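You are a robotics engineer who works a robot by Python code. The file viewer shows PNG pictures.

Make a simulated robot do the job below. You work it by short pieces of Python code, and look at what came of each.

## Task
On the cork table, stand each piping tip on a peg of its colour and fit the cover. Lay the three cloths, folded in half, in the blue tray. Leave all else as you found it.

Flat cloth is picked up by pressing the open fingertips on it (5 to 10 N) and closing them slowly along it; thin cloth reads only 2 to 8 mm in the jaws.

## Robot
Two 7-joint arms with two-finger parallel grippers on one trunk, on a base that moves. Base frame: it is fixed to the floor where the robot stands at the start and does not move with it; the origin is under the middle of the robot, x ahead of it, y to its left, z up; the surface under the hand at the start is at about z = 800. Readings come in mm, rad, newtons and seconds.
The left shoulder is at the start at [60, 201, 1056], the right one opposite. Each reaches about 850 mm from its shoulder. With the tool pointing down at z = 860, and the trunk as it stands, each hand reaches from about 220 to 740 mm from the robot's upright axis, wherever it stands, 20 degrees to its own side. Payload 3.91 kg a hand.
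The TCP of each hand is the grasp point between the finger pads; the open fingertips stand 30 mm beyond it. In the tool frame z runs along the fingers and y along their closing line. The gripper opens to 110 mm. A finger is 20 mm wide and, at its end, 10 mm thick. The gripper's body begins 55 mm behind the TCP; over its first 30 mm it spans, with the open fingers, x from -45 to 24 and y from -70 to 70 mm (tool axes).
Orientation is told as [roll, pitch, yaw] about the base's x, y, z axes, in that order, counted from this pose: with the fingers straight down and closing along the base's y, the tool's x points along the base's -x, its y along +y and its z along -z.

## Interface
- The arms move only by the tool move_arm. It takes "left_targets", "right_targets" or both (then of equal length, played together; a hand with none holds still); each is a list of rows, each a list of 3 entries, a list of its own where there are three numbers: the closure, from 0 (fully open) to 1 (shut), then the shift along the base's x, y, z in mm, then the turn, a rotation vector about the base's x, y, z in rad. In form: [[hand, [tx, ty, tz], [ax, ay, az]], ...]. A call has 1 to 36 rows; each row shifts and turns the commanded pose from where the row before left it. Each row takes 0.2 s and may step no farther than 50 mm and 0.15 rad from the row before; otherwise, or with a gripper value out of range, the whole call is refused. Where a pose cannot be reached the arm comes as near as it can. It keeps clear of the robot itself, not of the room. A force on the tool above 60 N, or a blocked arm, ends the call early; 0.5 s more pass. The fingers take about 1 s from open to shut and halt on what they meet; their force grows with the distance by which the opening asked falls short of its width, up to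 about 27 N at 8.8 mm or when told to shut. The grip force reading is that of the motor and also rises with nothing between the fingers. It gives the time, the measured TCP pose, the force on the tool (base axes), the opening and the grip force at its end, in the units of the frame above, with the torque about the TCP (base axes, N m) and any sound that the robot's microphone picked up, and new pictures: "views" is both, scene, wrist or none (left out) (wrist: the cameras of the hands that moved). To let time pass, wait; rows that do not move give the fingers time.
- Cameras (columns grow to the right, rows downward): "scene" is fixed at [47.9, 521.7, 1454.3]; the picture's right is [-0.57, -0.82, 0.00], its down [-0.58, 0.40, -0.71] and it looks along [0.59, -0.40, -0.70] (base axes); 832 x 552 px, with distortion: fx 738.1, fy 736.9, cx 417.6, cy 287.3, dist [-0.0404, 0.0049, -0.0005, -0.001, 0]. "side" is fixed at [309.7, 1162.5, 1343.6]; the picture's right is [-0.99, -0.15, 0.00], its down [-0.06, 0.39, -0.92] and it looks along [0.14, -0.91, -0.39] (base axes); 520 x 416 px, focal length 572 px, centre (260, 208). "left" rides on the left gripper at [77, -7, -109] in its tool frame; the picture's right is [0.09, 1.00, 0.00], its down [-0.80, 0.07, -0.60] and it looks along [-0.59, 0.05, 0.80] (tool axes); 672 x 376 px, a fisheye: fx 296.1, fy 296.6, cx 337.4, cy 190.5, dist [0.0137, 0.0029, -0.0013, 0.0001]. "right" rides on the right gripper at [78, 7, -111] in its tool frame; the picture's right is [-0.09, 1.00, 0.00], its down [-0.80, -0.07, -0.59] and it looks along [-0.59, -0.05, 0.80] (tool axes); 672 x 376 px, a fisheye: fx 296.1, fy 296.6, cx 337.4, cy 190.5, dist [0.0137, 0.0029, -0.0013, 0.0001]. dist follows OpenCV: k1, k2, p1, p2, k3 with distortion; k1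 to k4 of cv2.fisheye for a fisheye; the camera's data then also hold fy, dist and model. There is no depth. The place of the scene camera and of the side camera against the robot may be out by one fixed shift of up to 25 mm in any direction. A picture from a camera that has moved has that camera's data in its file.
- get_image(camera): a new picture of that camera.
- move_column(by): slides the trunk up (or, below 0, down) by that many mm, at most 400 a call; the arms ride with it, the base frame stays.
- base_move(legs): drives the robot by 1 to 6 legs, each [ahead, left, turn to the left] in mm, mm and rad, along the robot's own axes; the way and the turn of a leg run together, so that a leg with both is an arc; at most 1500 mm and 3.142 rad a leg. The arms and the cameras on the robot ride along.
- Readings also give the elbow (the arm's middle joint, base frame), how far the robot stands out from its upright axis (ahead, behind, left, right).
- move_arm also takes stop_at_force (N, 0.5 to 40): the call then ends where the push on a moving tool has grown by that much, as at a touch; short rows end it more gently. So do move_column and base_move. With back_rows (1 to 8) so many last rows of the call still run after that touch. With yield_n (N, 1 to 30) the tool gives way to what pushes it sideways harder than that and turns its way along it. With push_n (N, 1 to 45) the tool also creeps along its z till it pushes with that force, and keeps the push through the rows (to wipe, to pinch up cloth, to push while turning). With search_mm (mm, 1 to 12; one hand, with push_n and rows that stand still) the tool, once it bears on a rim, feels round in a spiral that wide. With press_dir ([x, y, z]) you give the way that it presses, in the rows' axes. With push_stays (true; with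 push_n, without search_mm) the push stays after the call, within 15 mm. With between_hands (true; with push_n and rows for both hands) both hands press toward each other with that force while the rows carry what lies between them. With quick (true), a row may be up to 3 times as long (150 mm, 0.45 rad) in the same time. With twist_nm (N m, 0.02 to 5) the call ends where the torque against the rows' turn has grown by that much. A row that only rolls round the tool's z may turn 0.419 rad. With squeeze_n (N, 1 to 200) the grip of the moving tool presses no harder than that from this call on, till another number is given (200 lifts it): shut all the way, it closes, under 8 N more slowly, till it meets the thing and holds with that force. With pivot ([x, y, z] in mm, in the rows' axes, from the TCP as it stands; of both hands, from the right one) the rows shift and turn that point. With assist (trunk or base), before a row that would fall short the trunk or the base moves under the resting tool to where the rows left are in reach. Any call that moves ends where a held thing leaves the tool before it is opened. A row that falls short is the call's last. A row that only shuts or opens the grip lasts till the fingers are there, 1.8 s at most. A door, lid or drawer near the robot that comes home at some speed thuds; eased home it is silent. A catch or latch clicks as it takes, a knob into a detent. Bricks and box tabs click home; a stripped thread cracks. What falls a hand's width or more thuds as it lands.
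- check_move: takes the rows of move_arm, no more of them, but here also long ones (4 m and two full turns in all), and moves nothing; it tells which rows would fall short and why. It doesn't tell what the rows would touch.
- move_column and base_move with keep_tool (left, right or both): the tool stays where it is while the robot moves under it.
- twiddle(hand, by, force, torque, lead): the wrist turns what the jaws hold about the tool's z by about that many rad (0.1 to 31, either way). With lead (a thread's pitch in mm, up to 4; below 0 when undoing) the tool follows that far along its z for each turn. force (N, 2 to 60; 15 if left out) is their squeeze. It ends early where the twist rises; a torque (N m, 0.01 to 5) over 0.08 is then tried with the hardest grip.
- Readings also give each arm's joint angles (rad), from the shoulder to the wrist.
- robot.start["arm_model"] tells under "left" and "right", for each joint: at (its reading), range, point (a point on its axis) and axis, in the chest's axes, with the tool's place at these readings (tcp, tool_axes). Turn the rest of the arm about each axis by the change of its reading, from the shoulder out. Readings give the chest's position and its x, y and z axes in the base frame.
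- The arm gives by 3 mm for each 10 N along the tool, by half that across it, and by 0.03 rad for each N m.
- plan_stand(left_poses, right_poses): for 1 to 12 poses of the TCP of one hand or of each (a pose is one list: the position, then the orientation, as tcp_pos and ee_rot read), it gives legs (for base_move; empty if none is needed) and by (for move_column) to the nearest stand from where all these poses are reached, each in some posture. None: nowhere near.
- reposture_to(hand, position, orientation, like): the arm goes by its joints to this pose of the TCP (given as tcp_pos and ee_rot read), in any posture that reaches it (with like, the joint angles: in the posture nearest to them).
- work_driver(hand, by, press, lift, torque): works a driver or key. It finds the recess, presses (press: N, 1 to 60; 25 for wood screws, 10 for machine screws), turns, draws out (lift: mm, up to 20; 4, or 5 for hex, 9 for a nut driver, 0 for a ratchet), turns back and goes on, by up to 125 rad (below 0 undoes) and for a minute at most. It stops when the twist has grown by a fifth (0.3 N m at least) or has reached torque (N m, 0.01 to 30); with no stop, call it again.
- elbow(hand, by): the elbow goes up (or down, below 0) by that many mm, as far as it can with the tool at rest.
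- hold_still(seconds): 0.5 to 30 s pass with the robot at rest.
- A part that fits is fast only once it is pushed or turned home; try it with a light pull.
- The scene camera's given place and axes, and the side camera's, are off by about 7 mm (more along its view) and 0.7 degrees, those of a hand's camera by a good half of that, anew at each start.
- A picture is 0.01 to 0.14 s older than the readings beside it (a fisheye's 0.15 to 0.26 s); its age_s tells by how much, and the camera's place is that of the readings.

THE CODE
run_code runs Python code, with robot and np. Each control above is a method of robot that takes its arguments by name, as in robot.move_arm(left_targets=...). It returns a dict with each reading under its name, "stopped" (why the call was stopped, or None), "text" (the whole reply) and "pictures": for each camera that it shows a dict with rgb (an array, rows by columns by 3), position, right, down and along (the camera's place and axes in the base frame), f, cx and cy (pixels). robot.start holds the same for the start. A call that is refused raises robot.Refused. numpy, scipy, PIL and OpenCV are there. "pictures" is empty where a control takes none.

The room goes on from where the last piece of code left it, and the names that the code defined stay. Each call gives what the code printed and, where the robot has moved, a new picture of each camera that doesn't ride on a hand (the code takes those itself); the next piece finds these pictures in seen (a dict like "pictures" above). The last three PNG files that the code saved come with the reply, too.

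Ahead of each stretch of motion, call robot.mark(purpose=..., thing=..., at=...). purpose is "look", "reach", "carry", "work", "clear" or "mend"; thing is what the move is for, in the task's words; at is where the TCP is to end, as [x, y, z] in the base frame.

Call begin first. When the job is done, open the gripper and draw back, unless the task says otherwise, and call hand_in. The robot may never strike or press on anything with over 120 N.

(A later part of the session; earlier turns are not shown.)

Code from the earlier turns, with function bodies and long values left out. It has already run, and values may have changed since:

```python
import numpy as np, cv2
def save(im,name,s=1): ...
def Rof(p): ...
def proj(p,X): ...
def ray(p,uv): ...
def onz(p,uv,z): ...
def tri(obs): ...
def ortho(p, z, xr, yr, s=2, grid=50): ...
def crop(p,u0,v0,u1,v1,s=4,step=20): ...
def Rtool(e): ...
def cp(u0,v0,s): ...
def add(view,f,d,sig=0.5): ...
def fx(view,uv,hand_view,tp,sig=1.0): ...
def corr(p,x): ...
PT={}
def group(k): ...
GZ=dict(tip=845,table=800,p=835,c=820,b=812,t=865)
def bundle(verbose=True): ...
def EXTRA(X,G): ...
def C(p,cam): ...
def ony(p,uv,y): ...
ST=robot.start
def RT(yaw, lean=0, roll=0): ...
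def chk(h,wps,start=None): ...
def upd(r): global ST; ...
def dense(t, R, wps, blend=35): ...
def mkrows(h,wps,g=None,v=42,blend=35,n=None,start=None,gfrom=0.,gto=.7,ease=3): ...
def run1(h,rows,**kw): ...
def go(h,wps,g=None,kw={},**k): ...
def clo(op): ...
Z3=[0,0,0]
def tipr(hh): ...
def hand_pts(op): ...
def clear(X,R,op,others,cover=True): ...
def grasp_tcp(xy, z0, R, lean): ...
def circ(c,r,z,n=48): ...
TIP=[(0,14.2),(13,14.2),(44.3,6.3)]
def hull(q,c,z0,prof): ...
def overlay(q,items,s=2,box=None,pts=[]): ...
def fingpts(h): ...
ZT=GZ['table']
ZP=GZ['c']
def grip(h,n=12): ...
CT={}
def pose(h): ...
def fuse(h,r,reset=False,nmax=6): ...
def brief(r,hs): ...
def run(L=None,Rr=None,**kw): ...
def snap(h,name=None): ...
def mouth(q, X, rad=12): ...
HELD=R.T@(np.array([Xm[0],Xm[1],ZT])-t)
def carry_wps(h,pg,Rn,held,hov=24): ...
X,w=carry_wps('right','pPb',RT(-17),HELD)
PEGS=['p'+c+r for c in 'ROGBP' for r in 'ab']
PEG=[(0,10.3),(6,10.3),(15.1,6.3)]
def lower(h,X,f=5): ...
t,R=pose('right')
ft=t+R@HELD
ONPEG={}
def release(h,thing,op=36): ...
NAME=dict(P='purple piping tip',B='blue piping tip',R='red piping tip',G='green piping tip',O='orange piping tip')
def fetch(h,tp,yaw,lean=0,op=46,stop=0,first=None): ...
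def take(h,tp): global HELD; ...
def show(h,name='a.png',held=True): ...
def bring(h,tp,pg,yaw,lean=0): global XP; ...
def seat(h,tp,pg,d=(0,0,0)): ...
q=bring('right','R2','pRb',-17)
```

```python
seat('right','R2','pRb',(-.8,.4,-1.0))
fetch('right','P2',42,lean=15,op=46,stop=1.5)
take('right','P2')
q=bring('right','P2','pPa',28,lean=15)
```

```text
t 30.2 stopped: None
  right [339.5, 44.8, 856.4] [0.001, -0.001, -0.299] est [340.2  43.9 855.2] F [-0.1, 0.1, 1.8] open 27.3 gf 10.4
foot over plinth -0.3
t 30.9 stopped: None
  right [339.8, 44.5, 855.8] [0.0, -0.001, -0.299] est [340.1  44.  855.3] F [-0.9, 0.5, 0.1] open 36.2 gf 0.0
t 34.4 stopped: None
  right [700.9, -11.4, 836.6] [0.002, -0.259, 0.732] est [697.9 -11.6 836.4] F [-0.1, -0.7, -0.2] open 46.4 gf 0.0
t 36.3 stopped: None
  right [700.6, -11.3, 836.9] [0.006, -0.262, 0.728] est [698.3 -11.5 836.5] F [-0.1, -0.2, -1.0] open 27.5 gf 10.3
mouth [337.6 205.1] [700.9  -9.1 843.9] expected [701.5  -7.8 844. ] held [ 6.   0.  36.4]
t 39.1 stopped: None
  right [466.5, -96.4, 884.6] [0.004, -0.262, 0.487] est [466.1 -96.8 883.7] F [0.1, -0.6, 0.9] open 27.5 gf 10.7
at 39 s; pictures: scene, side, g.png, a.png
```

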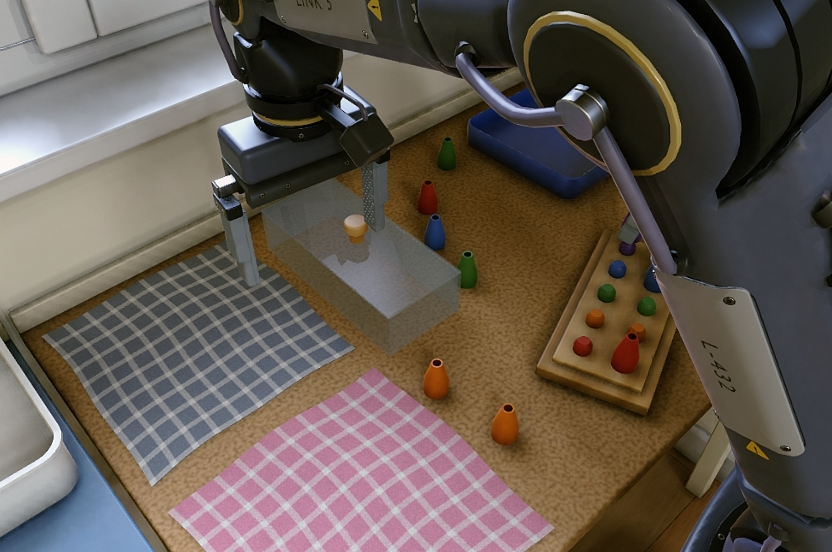

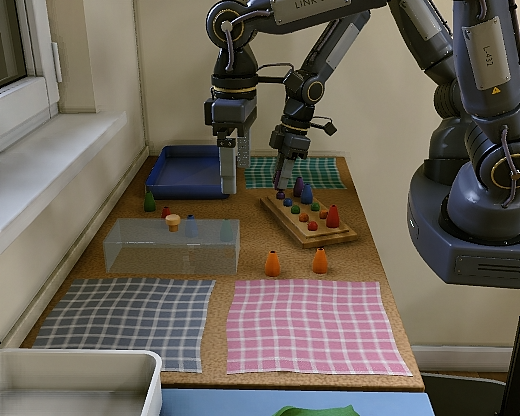

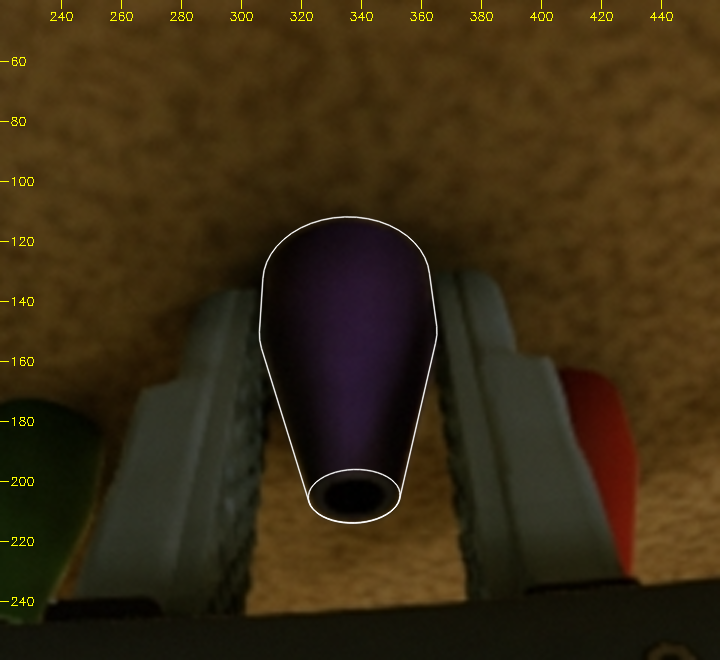

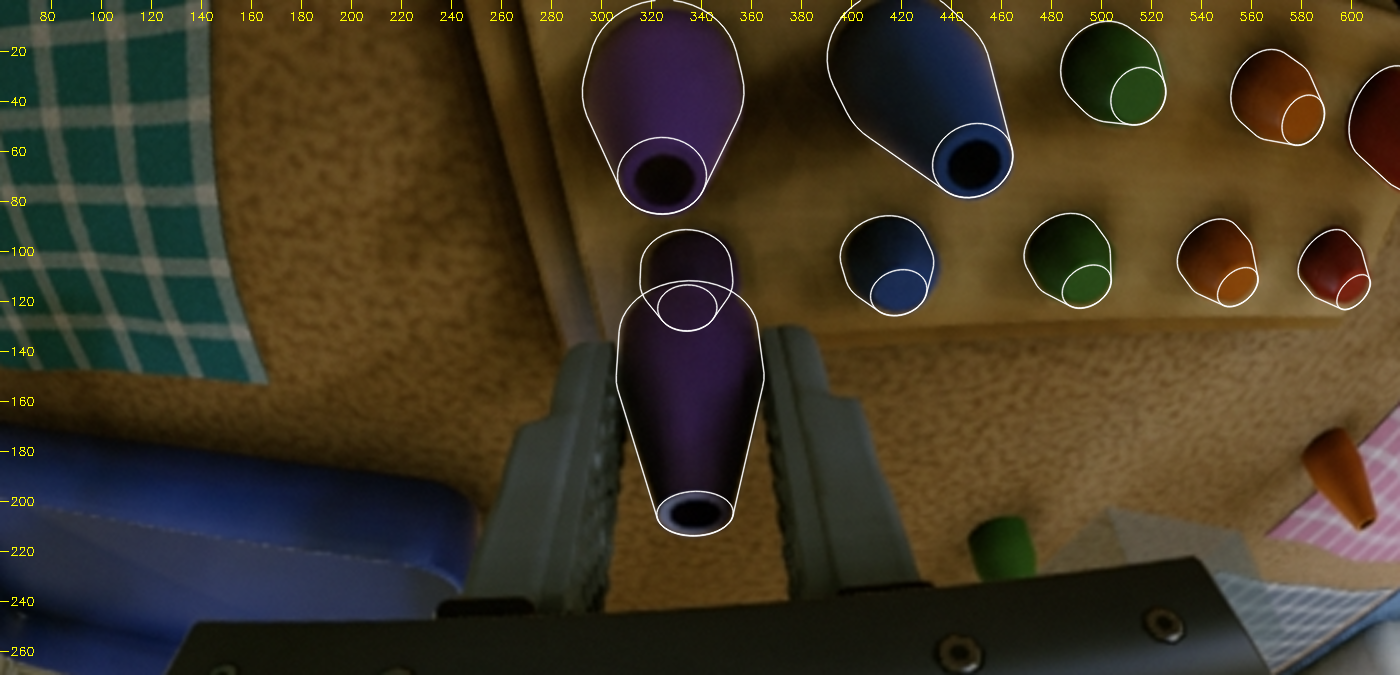

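```python
seat('right','P2','pPa',(0,.4,-.5))
fetch('right','G2',13,lean=30,op=48,stop=.5)
take('right','G2')
q=bring('right','G2','pGa',28,lean=30)
print(ST['right_joint angles'],ST['chest position'])
```

```text
(pose of right taken from the reading; off by [-1.1 -0.9  1.9] [ 0.003  0.001 -0.001] )
t 41.2 stopped: stopped in row 7 (right hand): the force on the tool changed by as much as was asked; the commanded pose now lies on the row's line, as far along as the tool got
  right [464.9, -97.4, 861.5] [0.004, -0.262, 0.487] est [464.9 -97.4 861.5] F [0.3, -0.4, -0.3] open 27.5 gf 9.8
   ["stopped in row 7 (right hand): the force on the tool changed by as much as was asked; the commanded pose now lies on the row's line, as far along as the tool got"]
foot over plinth 1.9
t 42.0 stopped: None
  right [464.9, -96.6, 861.0] [-0.002, -0.262, 0.489] est [464.9 -97.  861.2] F [-0.2, -0.1, 0.0] open 36.5 gf 0.0
t 45.2 stopped: None
  right [764.4, -41.2, 836.7] [-0.005, -0.522, 0.235] est [763.7 -41.1 835.4] F [-1.0, 0.5, -0.4] open 48.4 gf 0.0
t 47.3 stopped: None
  right [764.5, -41.5, 836.9] [-0.005, -0.522, 0.235] est [763.9 -41.2 835.8] F [-0.3, 0.3, -0.1] open 27.8 gf 9.8
mouth [338.5 209.4] [770.6 -39.6 843.9] expected [774.1 -38.6 844. ] held [12.   0.2 34.6]
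t 50.5 stopped: None
  right [418.8, -17.9, 881.5] [0.0, -0.524, 0.486] est [419.7 -18.1 882.6] F [0.3, -0.1, -0.4] open 27.8 gf 10.2
[-0.944, 0.803, -0.59, 2.19, -0.681, -0.154, 0.71] [2.3, 2.1, 1056.0]
at 51 s; pictures: scene, side, g.png, a.png
```

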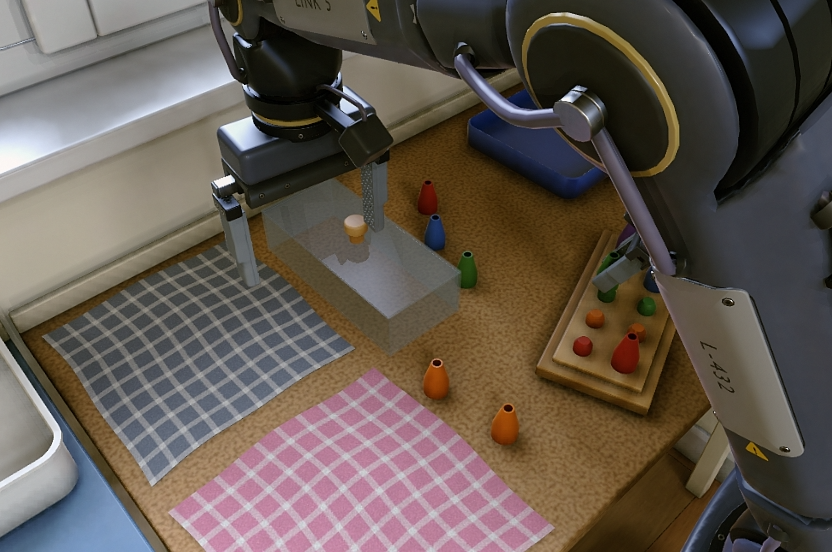

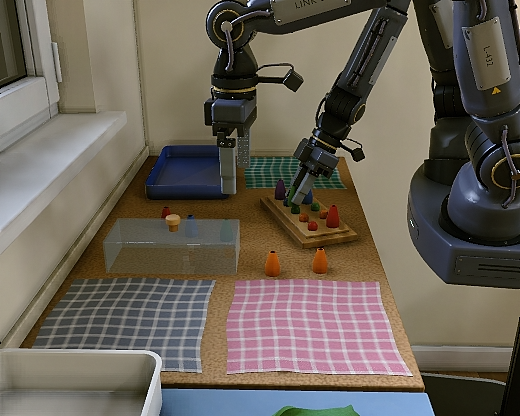

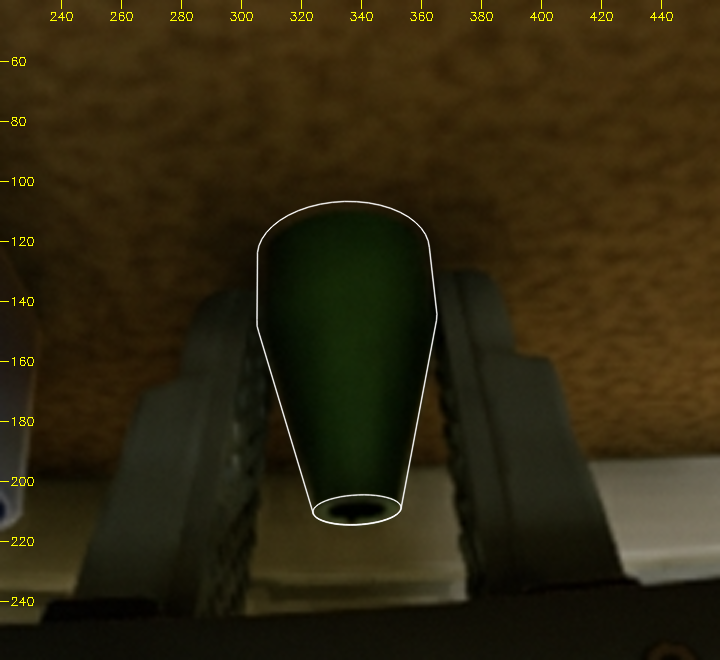

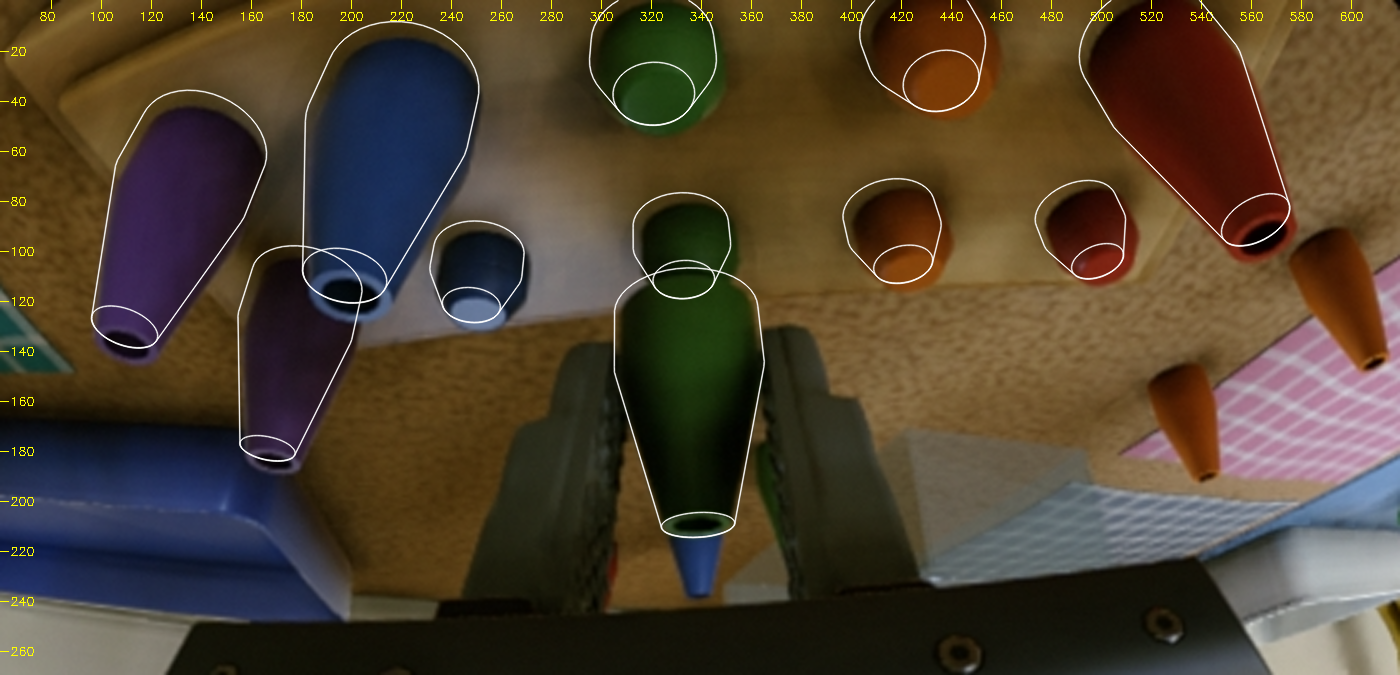

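```python
d=RT(28,30)[:,1]*1.0+[0,0,1.2]
r=lower('right',XP+d)
t,R=pose('right');print((t+R@HELD)[2]-ZP)
q=show('right')
```

```text
(pose of right taken from the reading; off by [-1.7  0.2  2.4] [-0.002  0.001 -0.003] )
t 52.3 stopped: stopped in row 6 (right hand): the force on the tool changed by as much as was asked; the commanded pose now lies on the row's line, as far along as the tool got
  right [417.7, -17.1, 863.0] [-0.001, -0.522, 0.486] est [417.7 -17.1 863. ] F [-2.3, -1.5, 0.4] open 27.8 gf 10.2
   ["stopped in row 6 (right hand): the force on the tool changed by as much as was asked; the commanded pose now lies on the row's line, as far along as the tool got"]
4.110477402745346
at 52 s; pictures: scene, side, a.png
```

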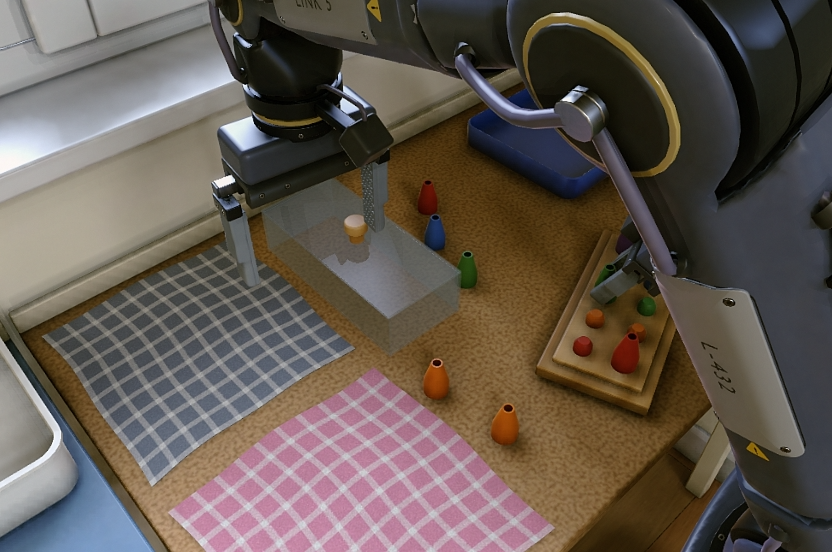

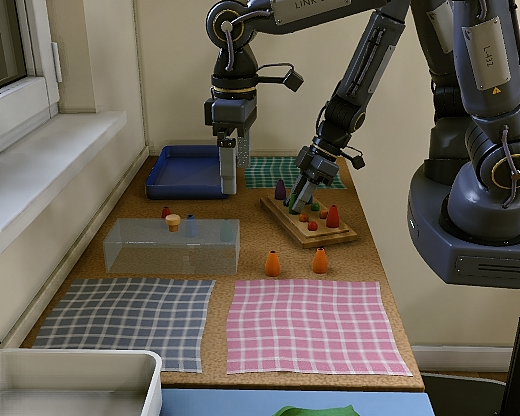

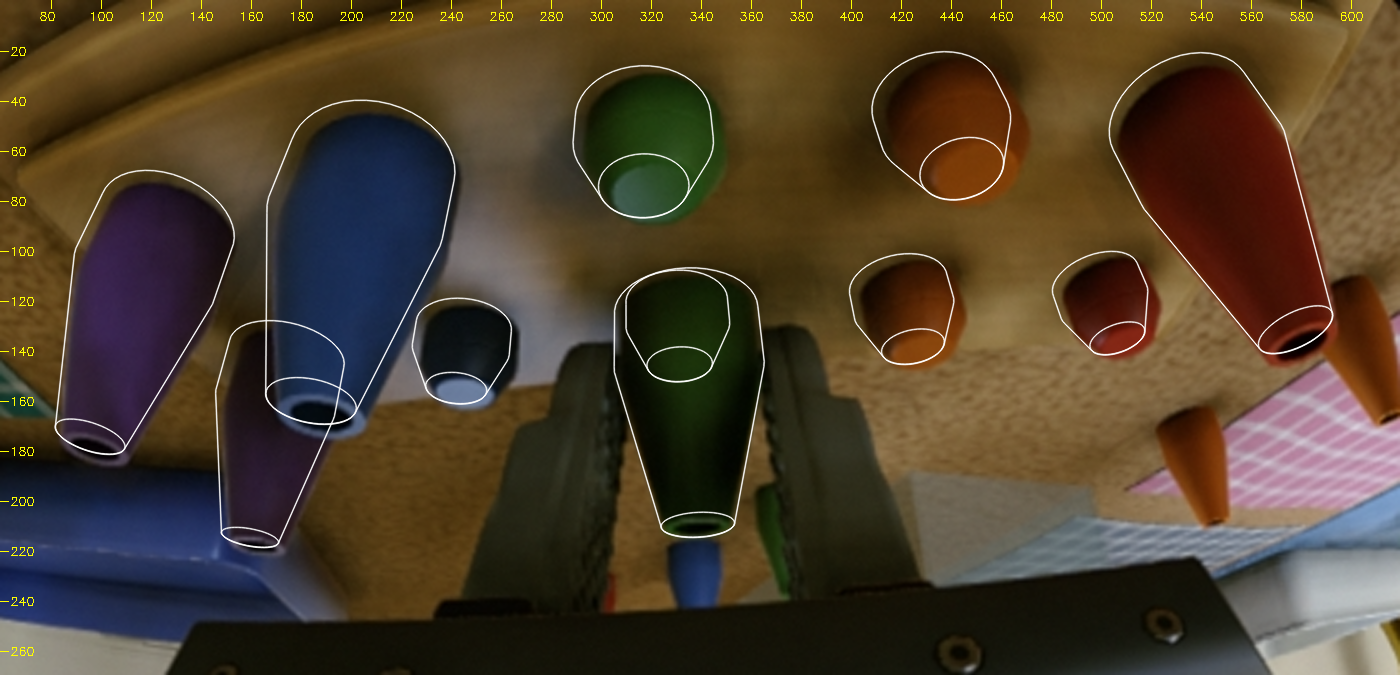

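```python
release('right','green piping tip');ONPEG['pGa']='G2'
t,R=pose('right');Rl=RT(-75);X=grasp_tcp(PT['G1'],ZT,Rl,0)
wr=[(t+[0,0,85],R),(np.array([440,-330,1010.]),RT(-82))]
wl=[(X+[0,0,125],Rl),(X+[0,0,58],Rl)]
print(chk('right',wr)['text'],chk('left',wl)['text'])
def both(wl,wr,gl=None,gr=None,kw={},kl={},kr={},**k):
    n=max(len(mkrows('left',wl,gl,**k,**kl)),len(mkrows('right',wr,gr,**k,**kr)))
    return run(L=mkrows('left',wl,gl,n=n,**k,**kl),Rr=mkrows('right',wr,gr,n=n,**k,**kr),**kw)
robot.mark(purpose='reach',thing='green piping tip',at=X.tolist())
both(wl,wr,clo(46),clo(45))
q=snap('left','left1');qr=snap('right','right3')
save(overlay(q,[(PT[k],ZT,TIP) for k in ['G1','B1','R1']]+[(PT[k],ZP,TIP if k in ONPEG else PEG) for k in PEGS],2.5,(60,0,620,270),fingpts('left')),'a.png');save(qr['rgb'],'b.png',2)
print(ST['stands out'],ST['right_elbow'],ST['right_joint angles'],ST['left_joint angles'])
```

```text
t 53.1 stopped: None
  right [418.7, -16.3, 864.2] [0.002, -0.528, 0.484] est [418.2 -16.7 863.6] F [-0.8, 0.2, -0.3] open 35.5 gf 0.1
every row is in reach every row is in reach
t 57.8 stopped: None
  left [558.5, 89.1, 893.4] [-0.001, -0.006, -1.308] est [559.4  89.2 892.3] F [-0.4, 0.1, 0.5] open 45.5 gf 0.0
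  right [441.6, -329.2, 1009.6] [-0.002, -0.003, -1.428] est [ 440.5 -329.7 1009.9] F [-0.7, -0.9, -0.6] open 44.7 gf 0.0
[619.0, 287.0, 315.0, 376.0] [177.0, -261.1, 1367.8] [-0.41, 0.382, -0.747, 1.693, -0.096, 1.059, 1.182] [-0.108, 0.937, 0.211, 1.34, -0.592, 1.047, -0.719]
at 58 s; pictures: scene, side, a.png, b.png
```

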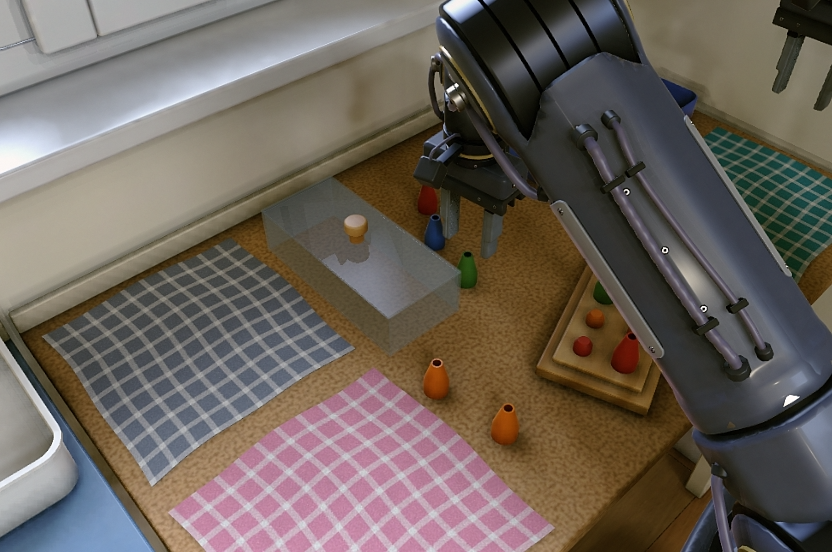

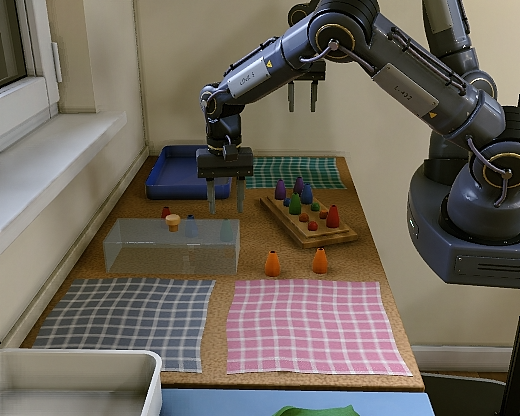

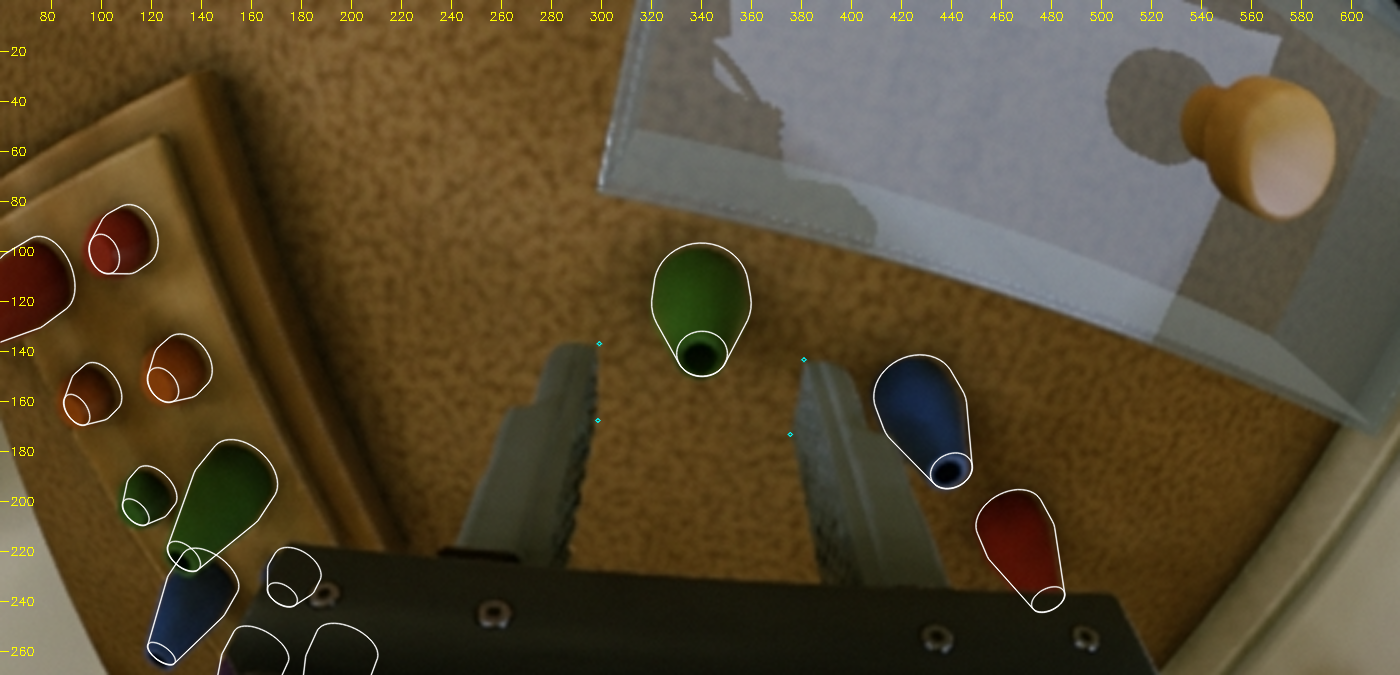

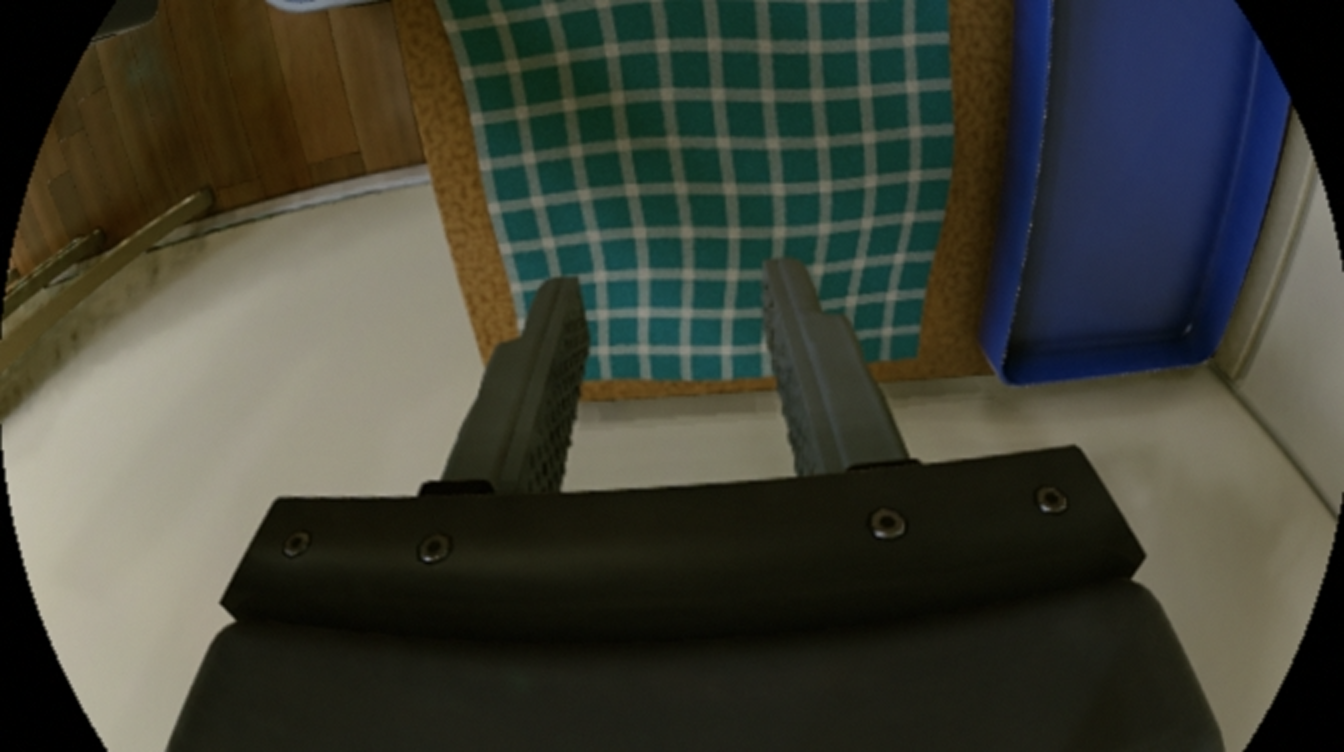

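```python
Rl=RT(-75);X=grasp_tcp(PT['G1'],ZT,Rl,0)+[-.3,-.3,.3]
go('left',[(X,Rl)],v=24)
take('left','G1')
q=bring('left','G1','pGb',-17)
```

```text
t 59.3 stopped: None
  left [559.8, 88.7, 833.8] [0.003, 0.0, -1.308] est [560.   88.9 833.6] F [-0.3, -0.6, 0.3] open 45.5 gf 0.0
t 60.8 stopped: None
  left [559.8, 88.9, 834.1] [-0.002, 0.005, -1.309] est [559.9  88.9 833.8] F [0.4, -0.8, -1.0] open 27.3 gf 10.4
mouth [338.5 199.2] [559.6  88.9 843.9] expected [560.4  89.3 843.9] held [ 0.1 -0.3 34. ]
t 63.9 stopped: None
  left [382.8, -37.4, 882.0] [-0.001, 0.002, -0.301] est [383.8 -37.2 881.1] F [0.0, 0.1, 0.0] open 27.4 gf 10.6
at 64 s; pictures: scene, side, g.png, a.png
```

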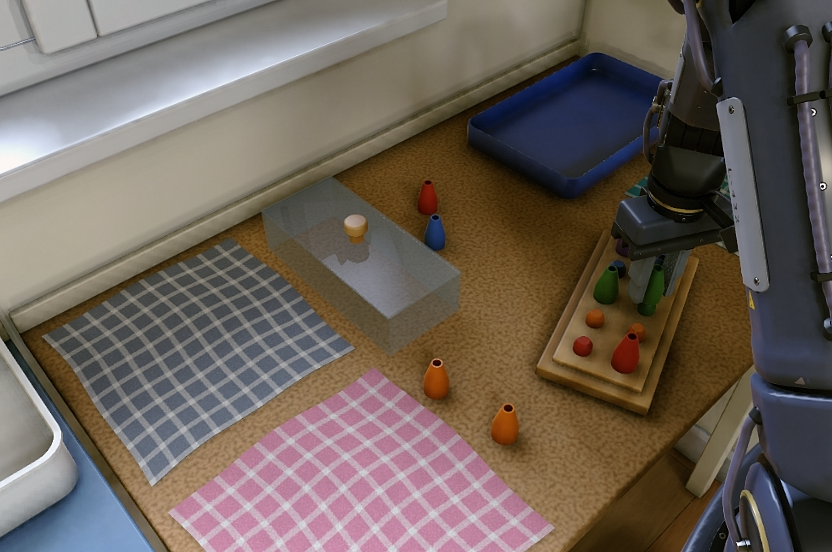

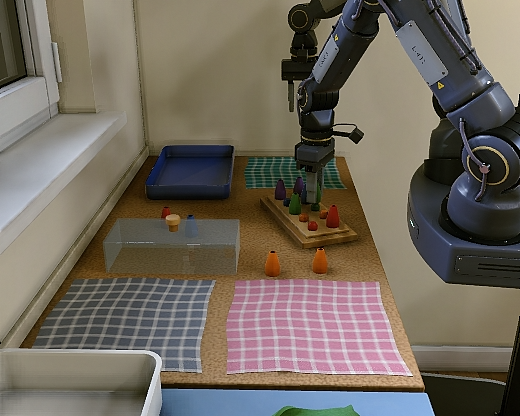

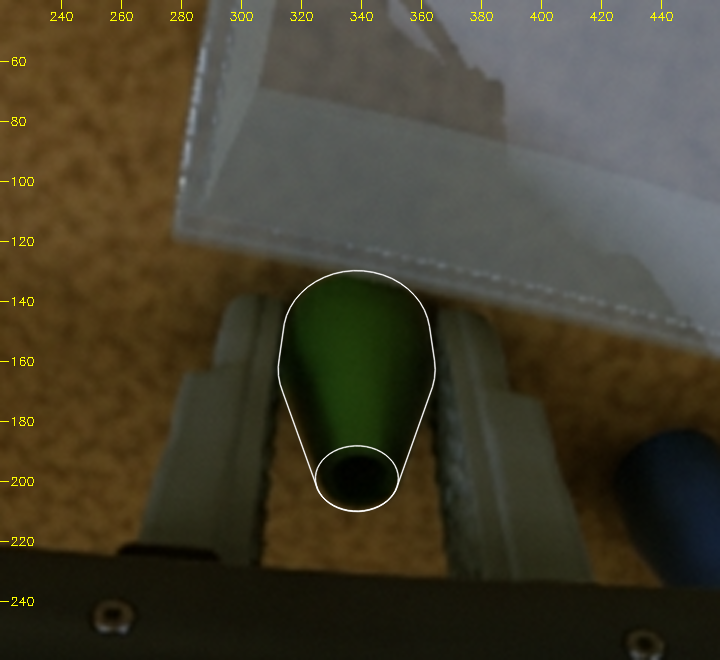

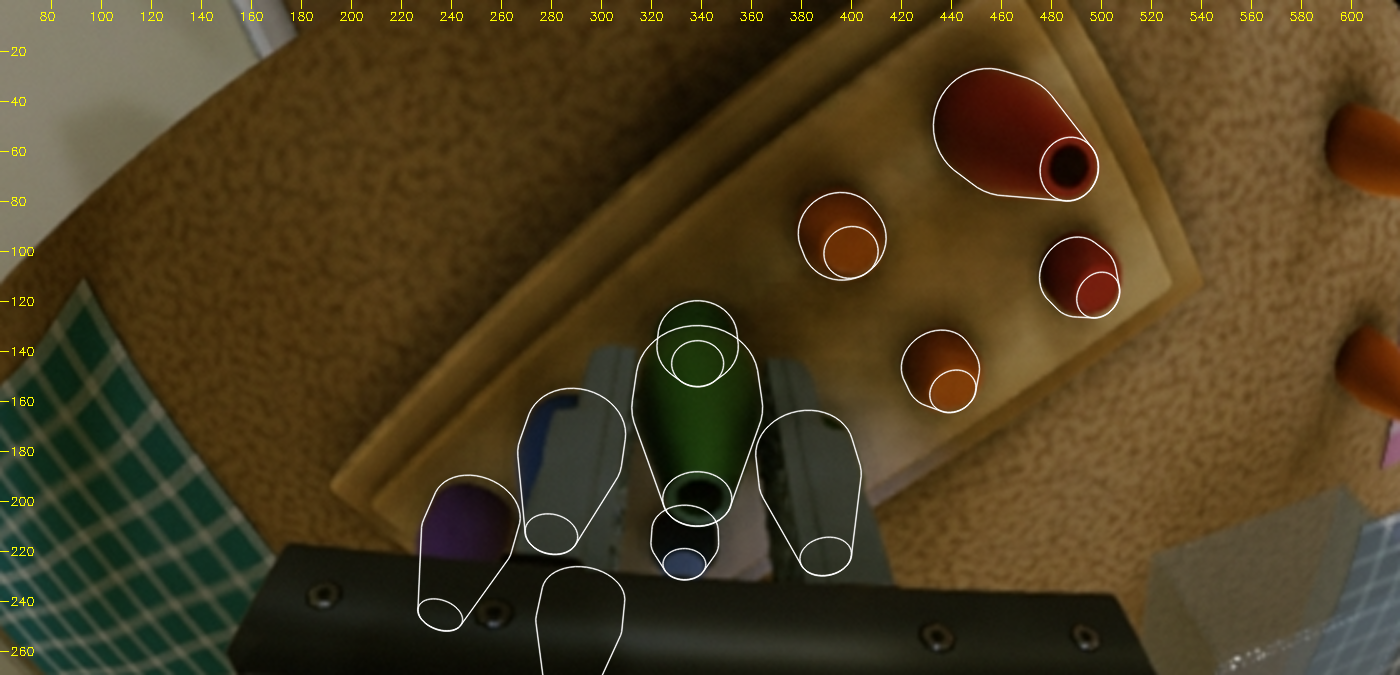

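```python
SC1=C(seen['scene'],'scene');SD1=C(seen['side'],'side')
seat('left','G1','pGb',(0,0,0))
fetch('left','B1',-25,op=46,stop=1)
take('left','B1')
q=bring('left','B1','pBa',-17)
```

```text
(pose of left taken from the reading; off by [-0.2 -0.4  2.5] [-0.002  0.001 -0.003] )
t 65.8 stopped: stopped in row 7 (left hand): the force on the tool changed by as much as was asked; the commanded pose now lies on the row's line, as far along as the tool got
  left [383.9, -37.5, 859.9] [-0.002, 0.001, -0.301] est [383.9 -37.5 859.9] F [-0.2, 0.0, 0.0] open 27.4 gf 10.2
   ["stopped in row 7 (left hand): the force on the tool changed by as much as was asked; the commanded pose now lies on the row's line, as far along as the tool got"]
foot over plinth 3.0
Traceback (most recent call last):
  File "code20", line 3, in <module>
    seat('left','G1','pGb',(0,0,0))
    ~~~~^^^^^^^^^^^^^^^^^^^^^^^^^^^
  File "code14", line 5, in seat
    assert foot-ZP<3
           ^^^^^^^^^
AssertionError
at 66 s; pictures: scene, side
```

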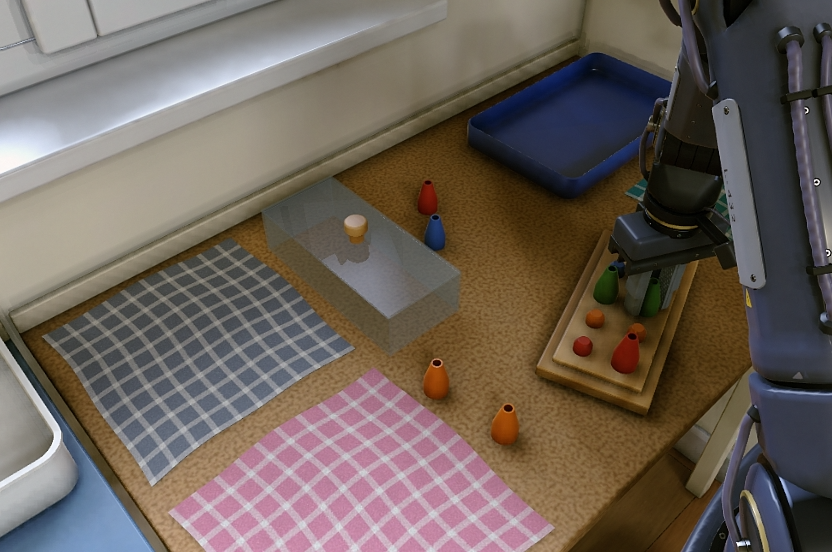

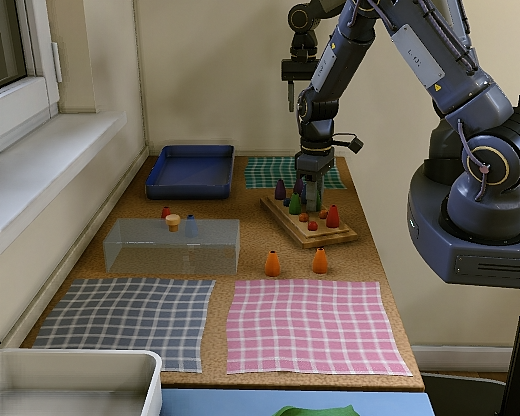

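```python
def seat(h,tp,pg,d=(0,0,0)):
    r=lower(h,XP+np.array(d)+[0,0,1.0])
    t,R=pose(h);foot=(t+R@HELD)[2];print('foot over plinth',round(foot-ZP,1))
    assert foot-ZP<4.5
    release(h,NAME[tp[0]]);ONPEG[pg]=tp
release('left','green piping tip');ONPEG['pGb']='G1'
fetch('left','B1',-25,op=46,stop=1)
take('left','B1')
q=bring('left','B1','pBa',-17)
```

```text
t 67.2 stopped: None
  left [384.3, -38.2, 859.0] [-0.005, 0.001, -0.305] est [384.1 -37.8 859.4] F [-0.3, 0.2, 0.0] open 35.7 gf 0.0
t 70.2 stopped: None
  left [639.3, 80.9, 833.8] [0.004, -0.001, -0.433] est [639.6  80.4 834.1] F [-0.2, 0.4, -0.6] open 45.5 gf 0.1
t 72.0 stopped: None
  left [639.6, 80.4, 833.9] [0.004, 0.001, -0.433] est [639.6  80.4 834.1] F [-0.1, -0.1, -0.3] open 27.2 gf 10.4
mouth [338.7 198.4] [639.2  80.3 843.9] expected [639.7  80.1 843.9] held [ 0.3 -0.3 34.3]
  (pose of left taken from the reading; off by [-2.9  2.7 -2.2] [ 0.004 -0.     0.004] )
t 74.7 stopped: None
  left [445.0, -52.1, 879.0] [0.004, 0.001, -0.293] est [445.  -52.1 879. ] F [0.8, 0.0, 0.0] open 27.2 gf 10.4
at 75 s; pictures: scene, side, g.png, a.png
```

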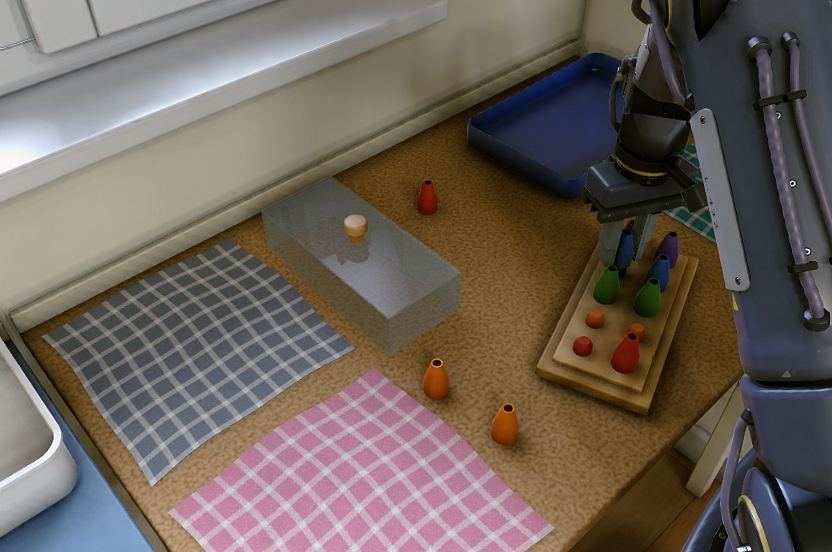

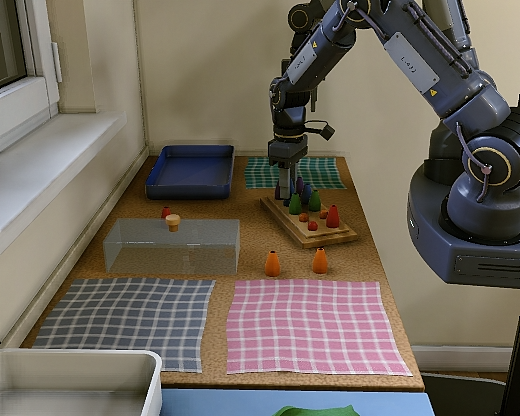

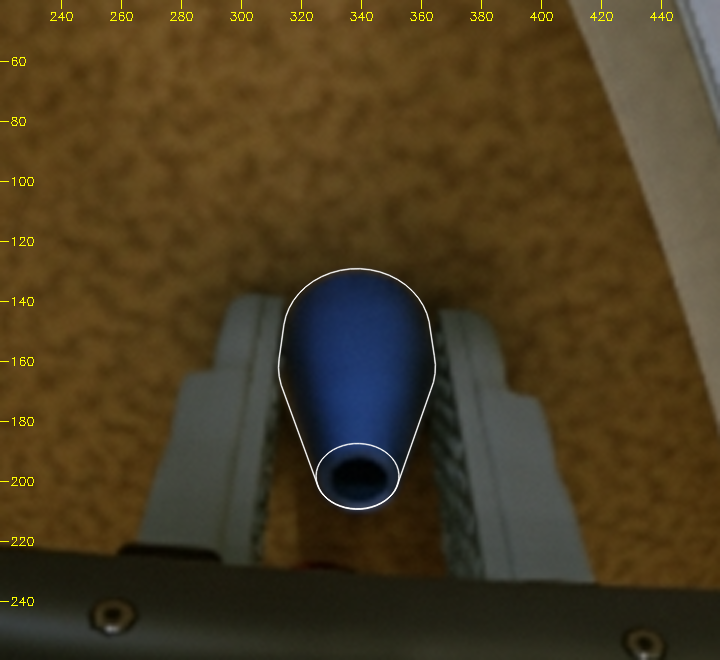

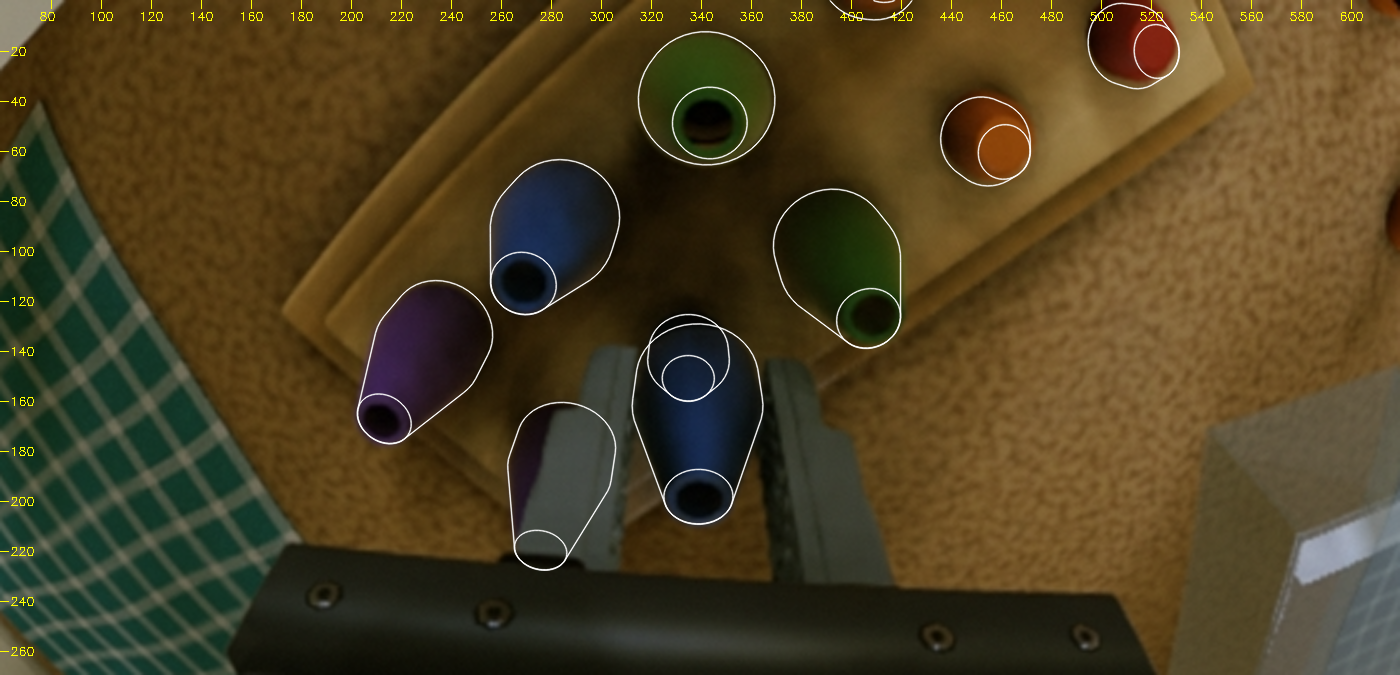

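```python
r=robot.get_image(camera='left');print(r.keys());p=r['pictures']['left']
Rr_=(CT['left'][1].T@Rof(p)).T;print(p['position']-Rr_@CT['left'][0])
print(ST['left_joint angles'],ST['left_elbow'],ST['right_tcp_pos'],ST['right_elbow'],ST['chest position'])
print(robot.check_move(left_targets=[[1,[0,0,-1],Z3]])['text'])
q=show('left')
```

```text
dict_keys(['stopped', 'text', 'taken', 'pictures'])
[446.82234992 -52.21227981 881.98517579]
[-0.569, 0.951, 0.01, 1.569, -0.405, 0.86, 0.583] [293.3, 131.3, 1290.1] [441.5, -329.7, 1009.5] [173.2, -259.8, 1368.2] [2.3, -1.4, 1055.8]
every row is in reach
at 75 s; pictures: scene, side, a.png
```

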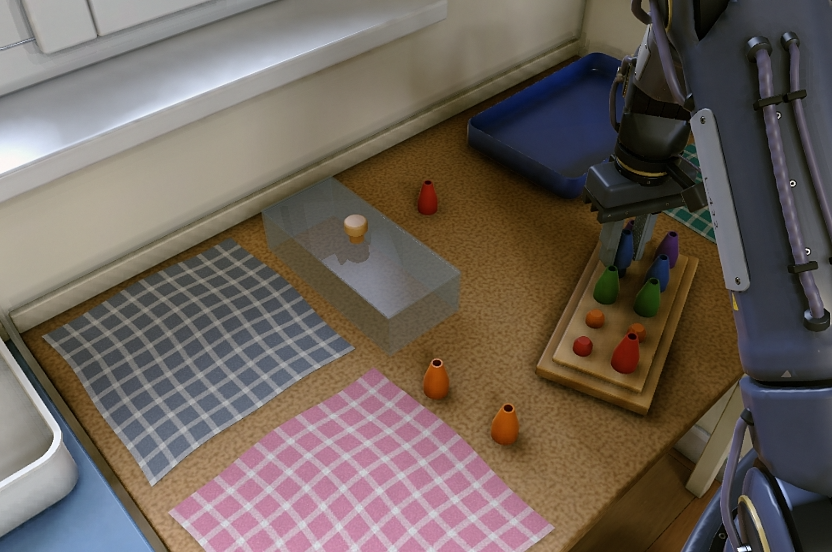

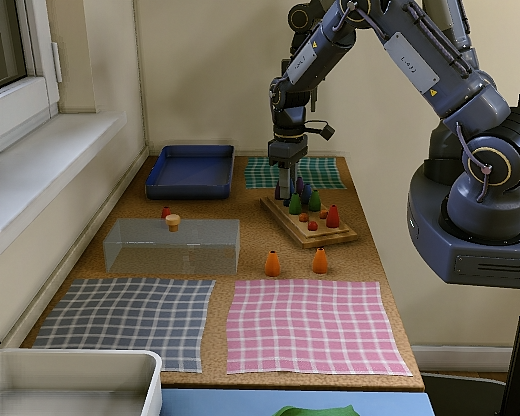

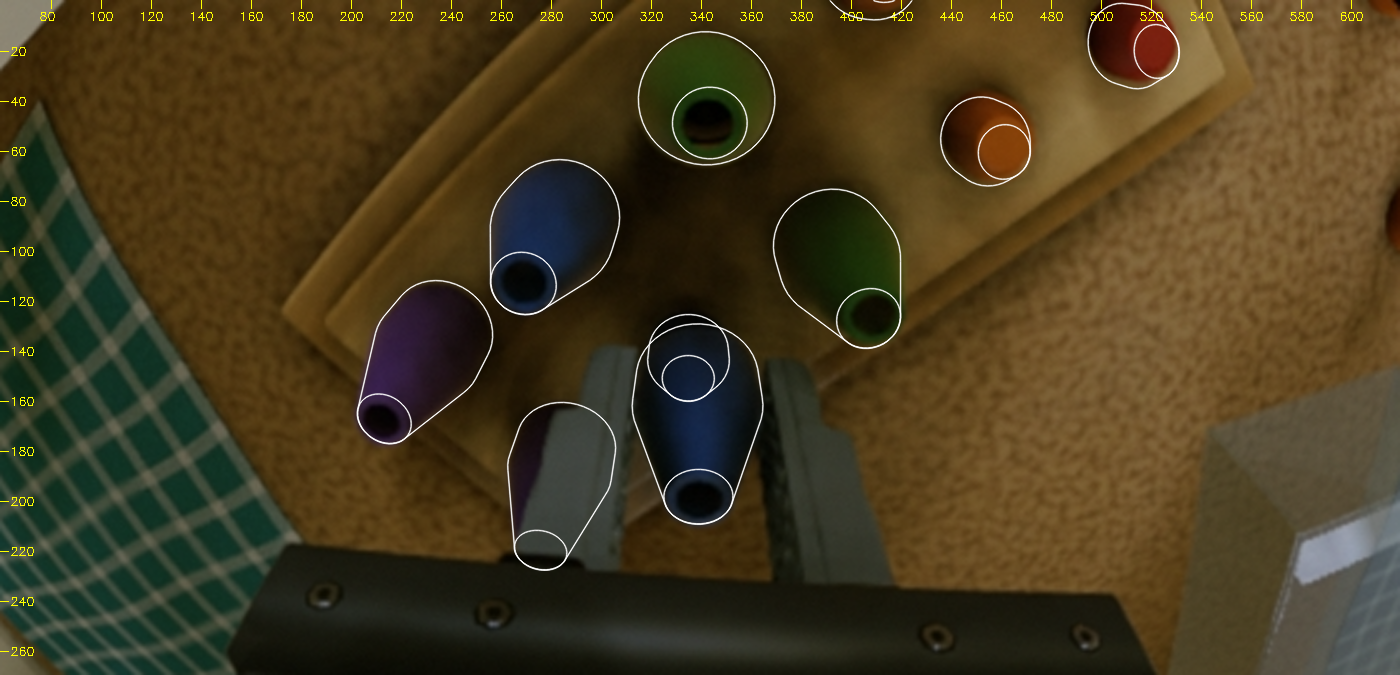

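```python
seat('left','B1','pBa',(-1.0,.5,-.7))
fetch('left','R1',-10,lean=15,op=46,stop=1)
take('left','R1')
q=bring('left','R1','pRa',0,lean=15)
```

```text
(pose of left taken from the reading; off by [ 2.6 -1.3 10.1] [-0.002 -0.     0.   ] )
t 76.2 stopped: stopped in row 5 (left hand): the force on the tool changed by as much as was asked; the commanded pose now lies on the row's line, as far along as the tool got
  left [449.5, -55.6, 868.1] [0.002, 0.0, -0.293] est [449.5 -55.6 868.1] F [0.4, -0.6, -0.5] open 27.2 gf 10.5
   ["stopped in row 5 (left hand): the force on the tool changed by as much as was asked; the commanded pose now lies on the row's line, as far along as the tool got"]
foot over plinth 10.9
Traceback (most recent call last):
  File "code23", line 2, in <module>
    seat('left','B1','pBa',(-1.0,.5,-.7))
    ~~~~^^^^^^^^^^^^^^^^^^^^^^^^^^^^^^^^^
  File "code21", line 5, in seat
    assert foot-ZP<4.5
           ^^^^^^^^^^^
AssertionError
at 76 s; pictures: scene, side
```

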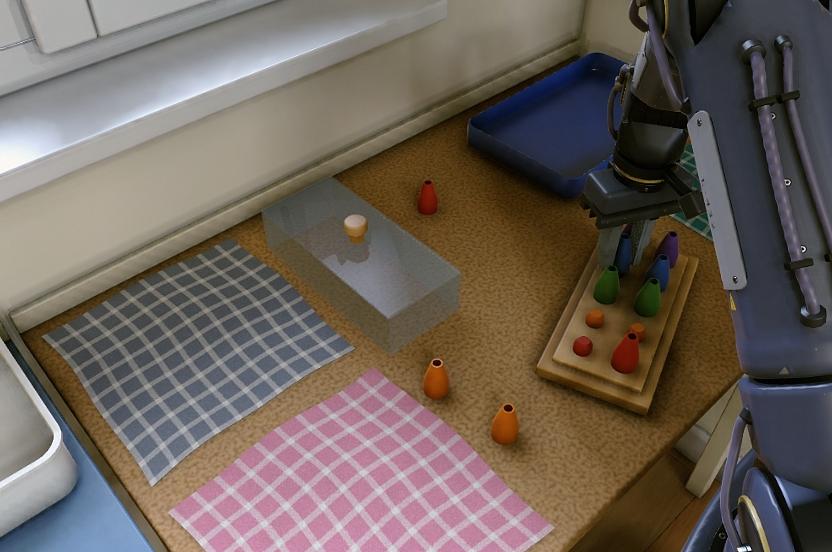

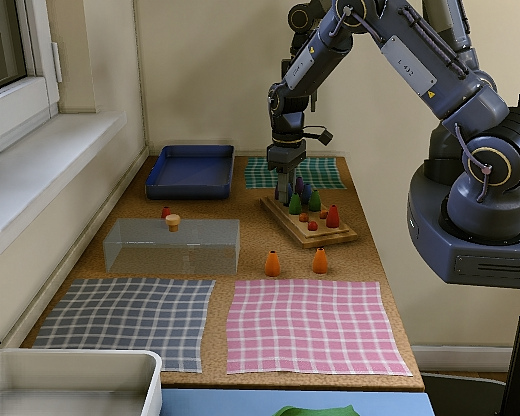

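```python
q=show('left');print(XP,ST['left_ft_torque'])
save(crop(C(seen['scene'],'scene'),560,200,700,340,6),'b.png')
p=robot.get_image(camera='left')['pictures']['left']
Rr_=(CT['left'][1].T@Rof(p)).T;print(p['position']-Rr_@CT['left'][0])
```

```text
[447.92513579 -54.76975674 857.66827808] [0.01, 0.01, -0.01]
[450.33301765 -57.26357022 867.4550684 ]
at 76 s; pictures: a.png, b.png
```

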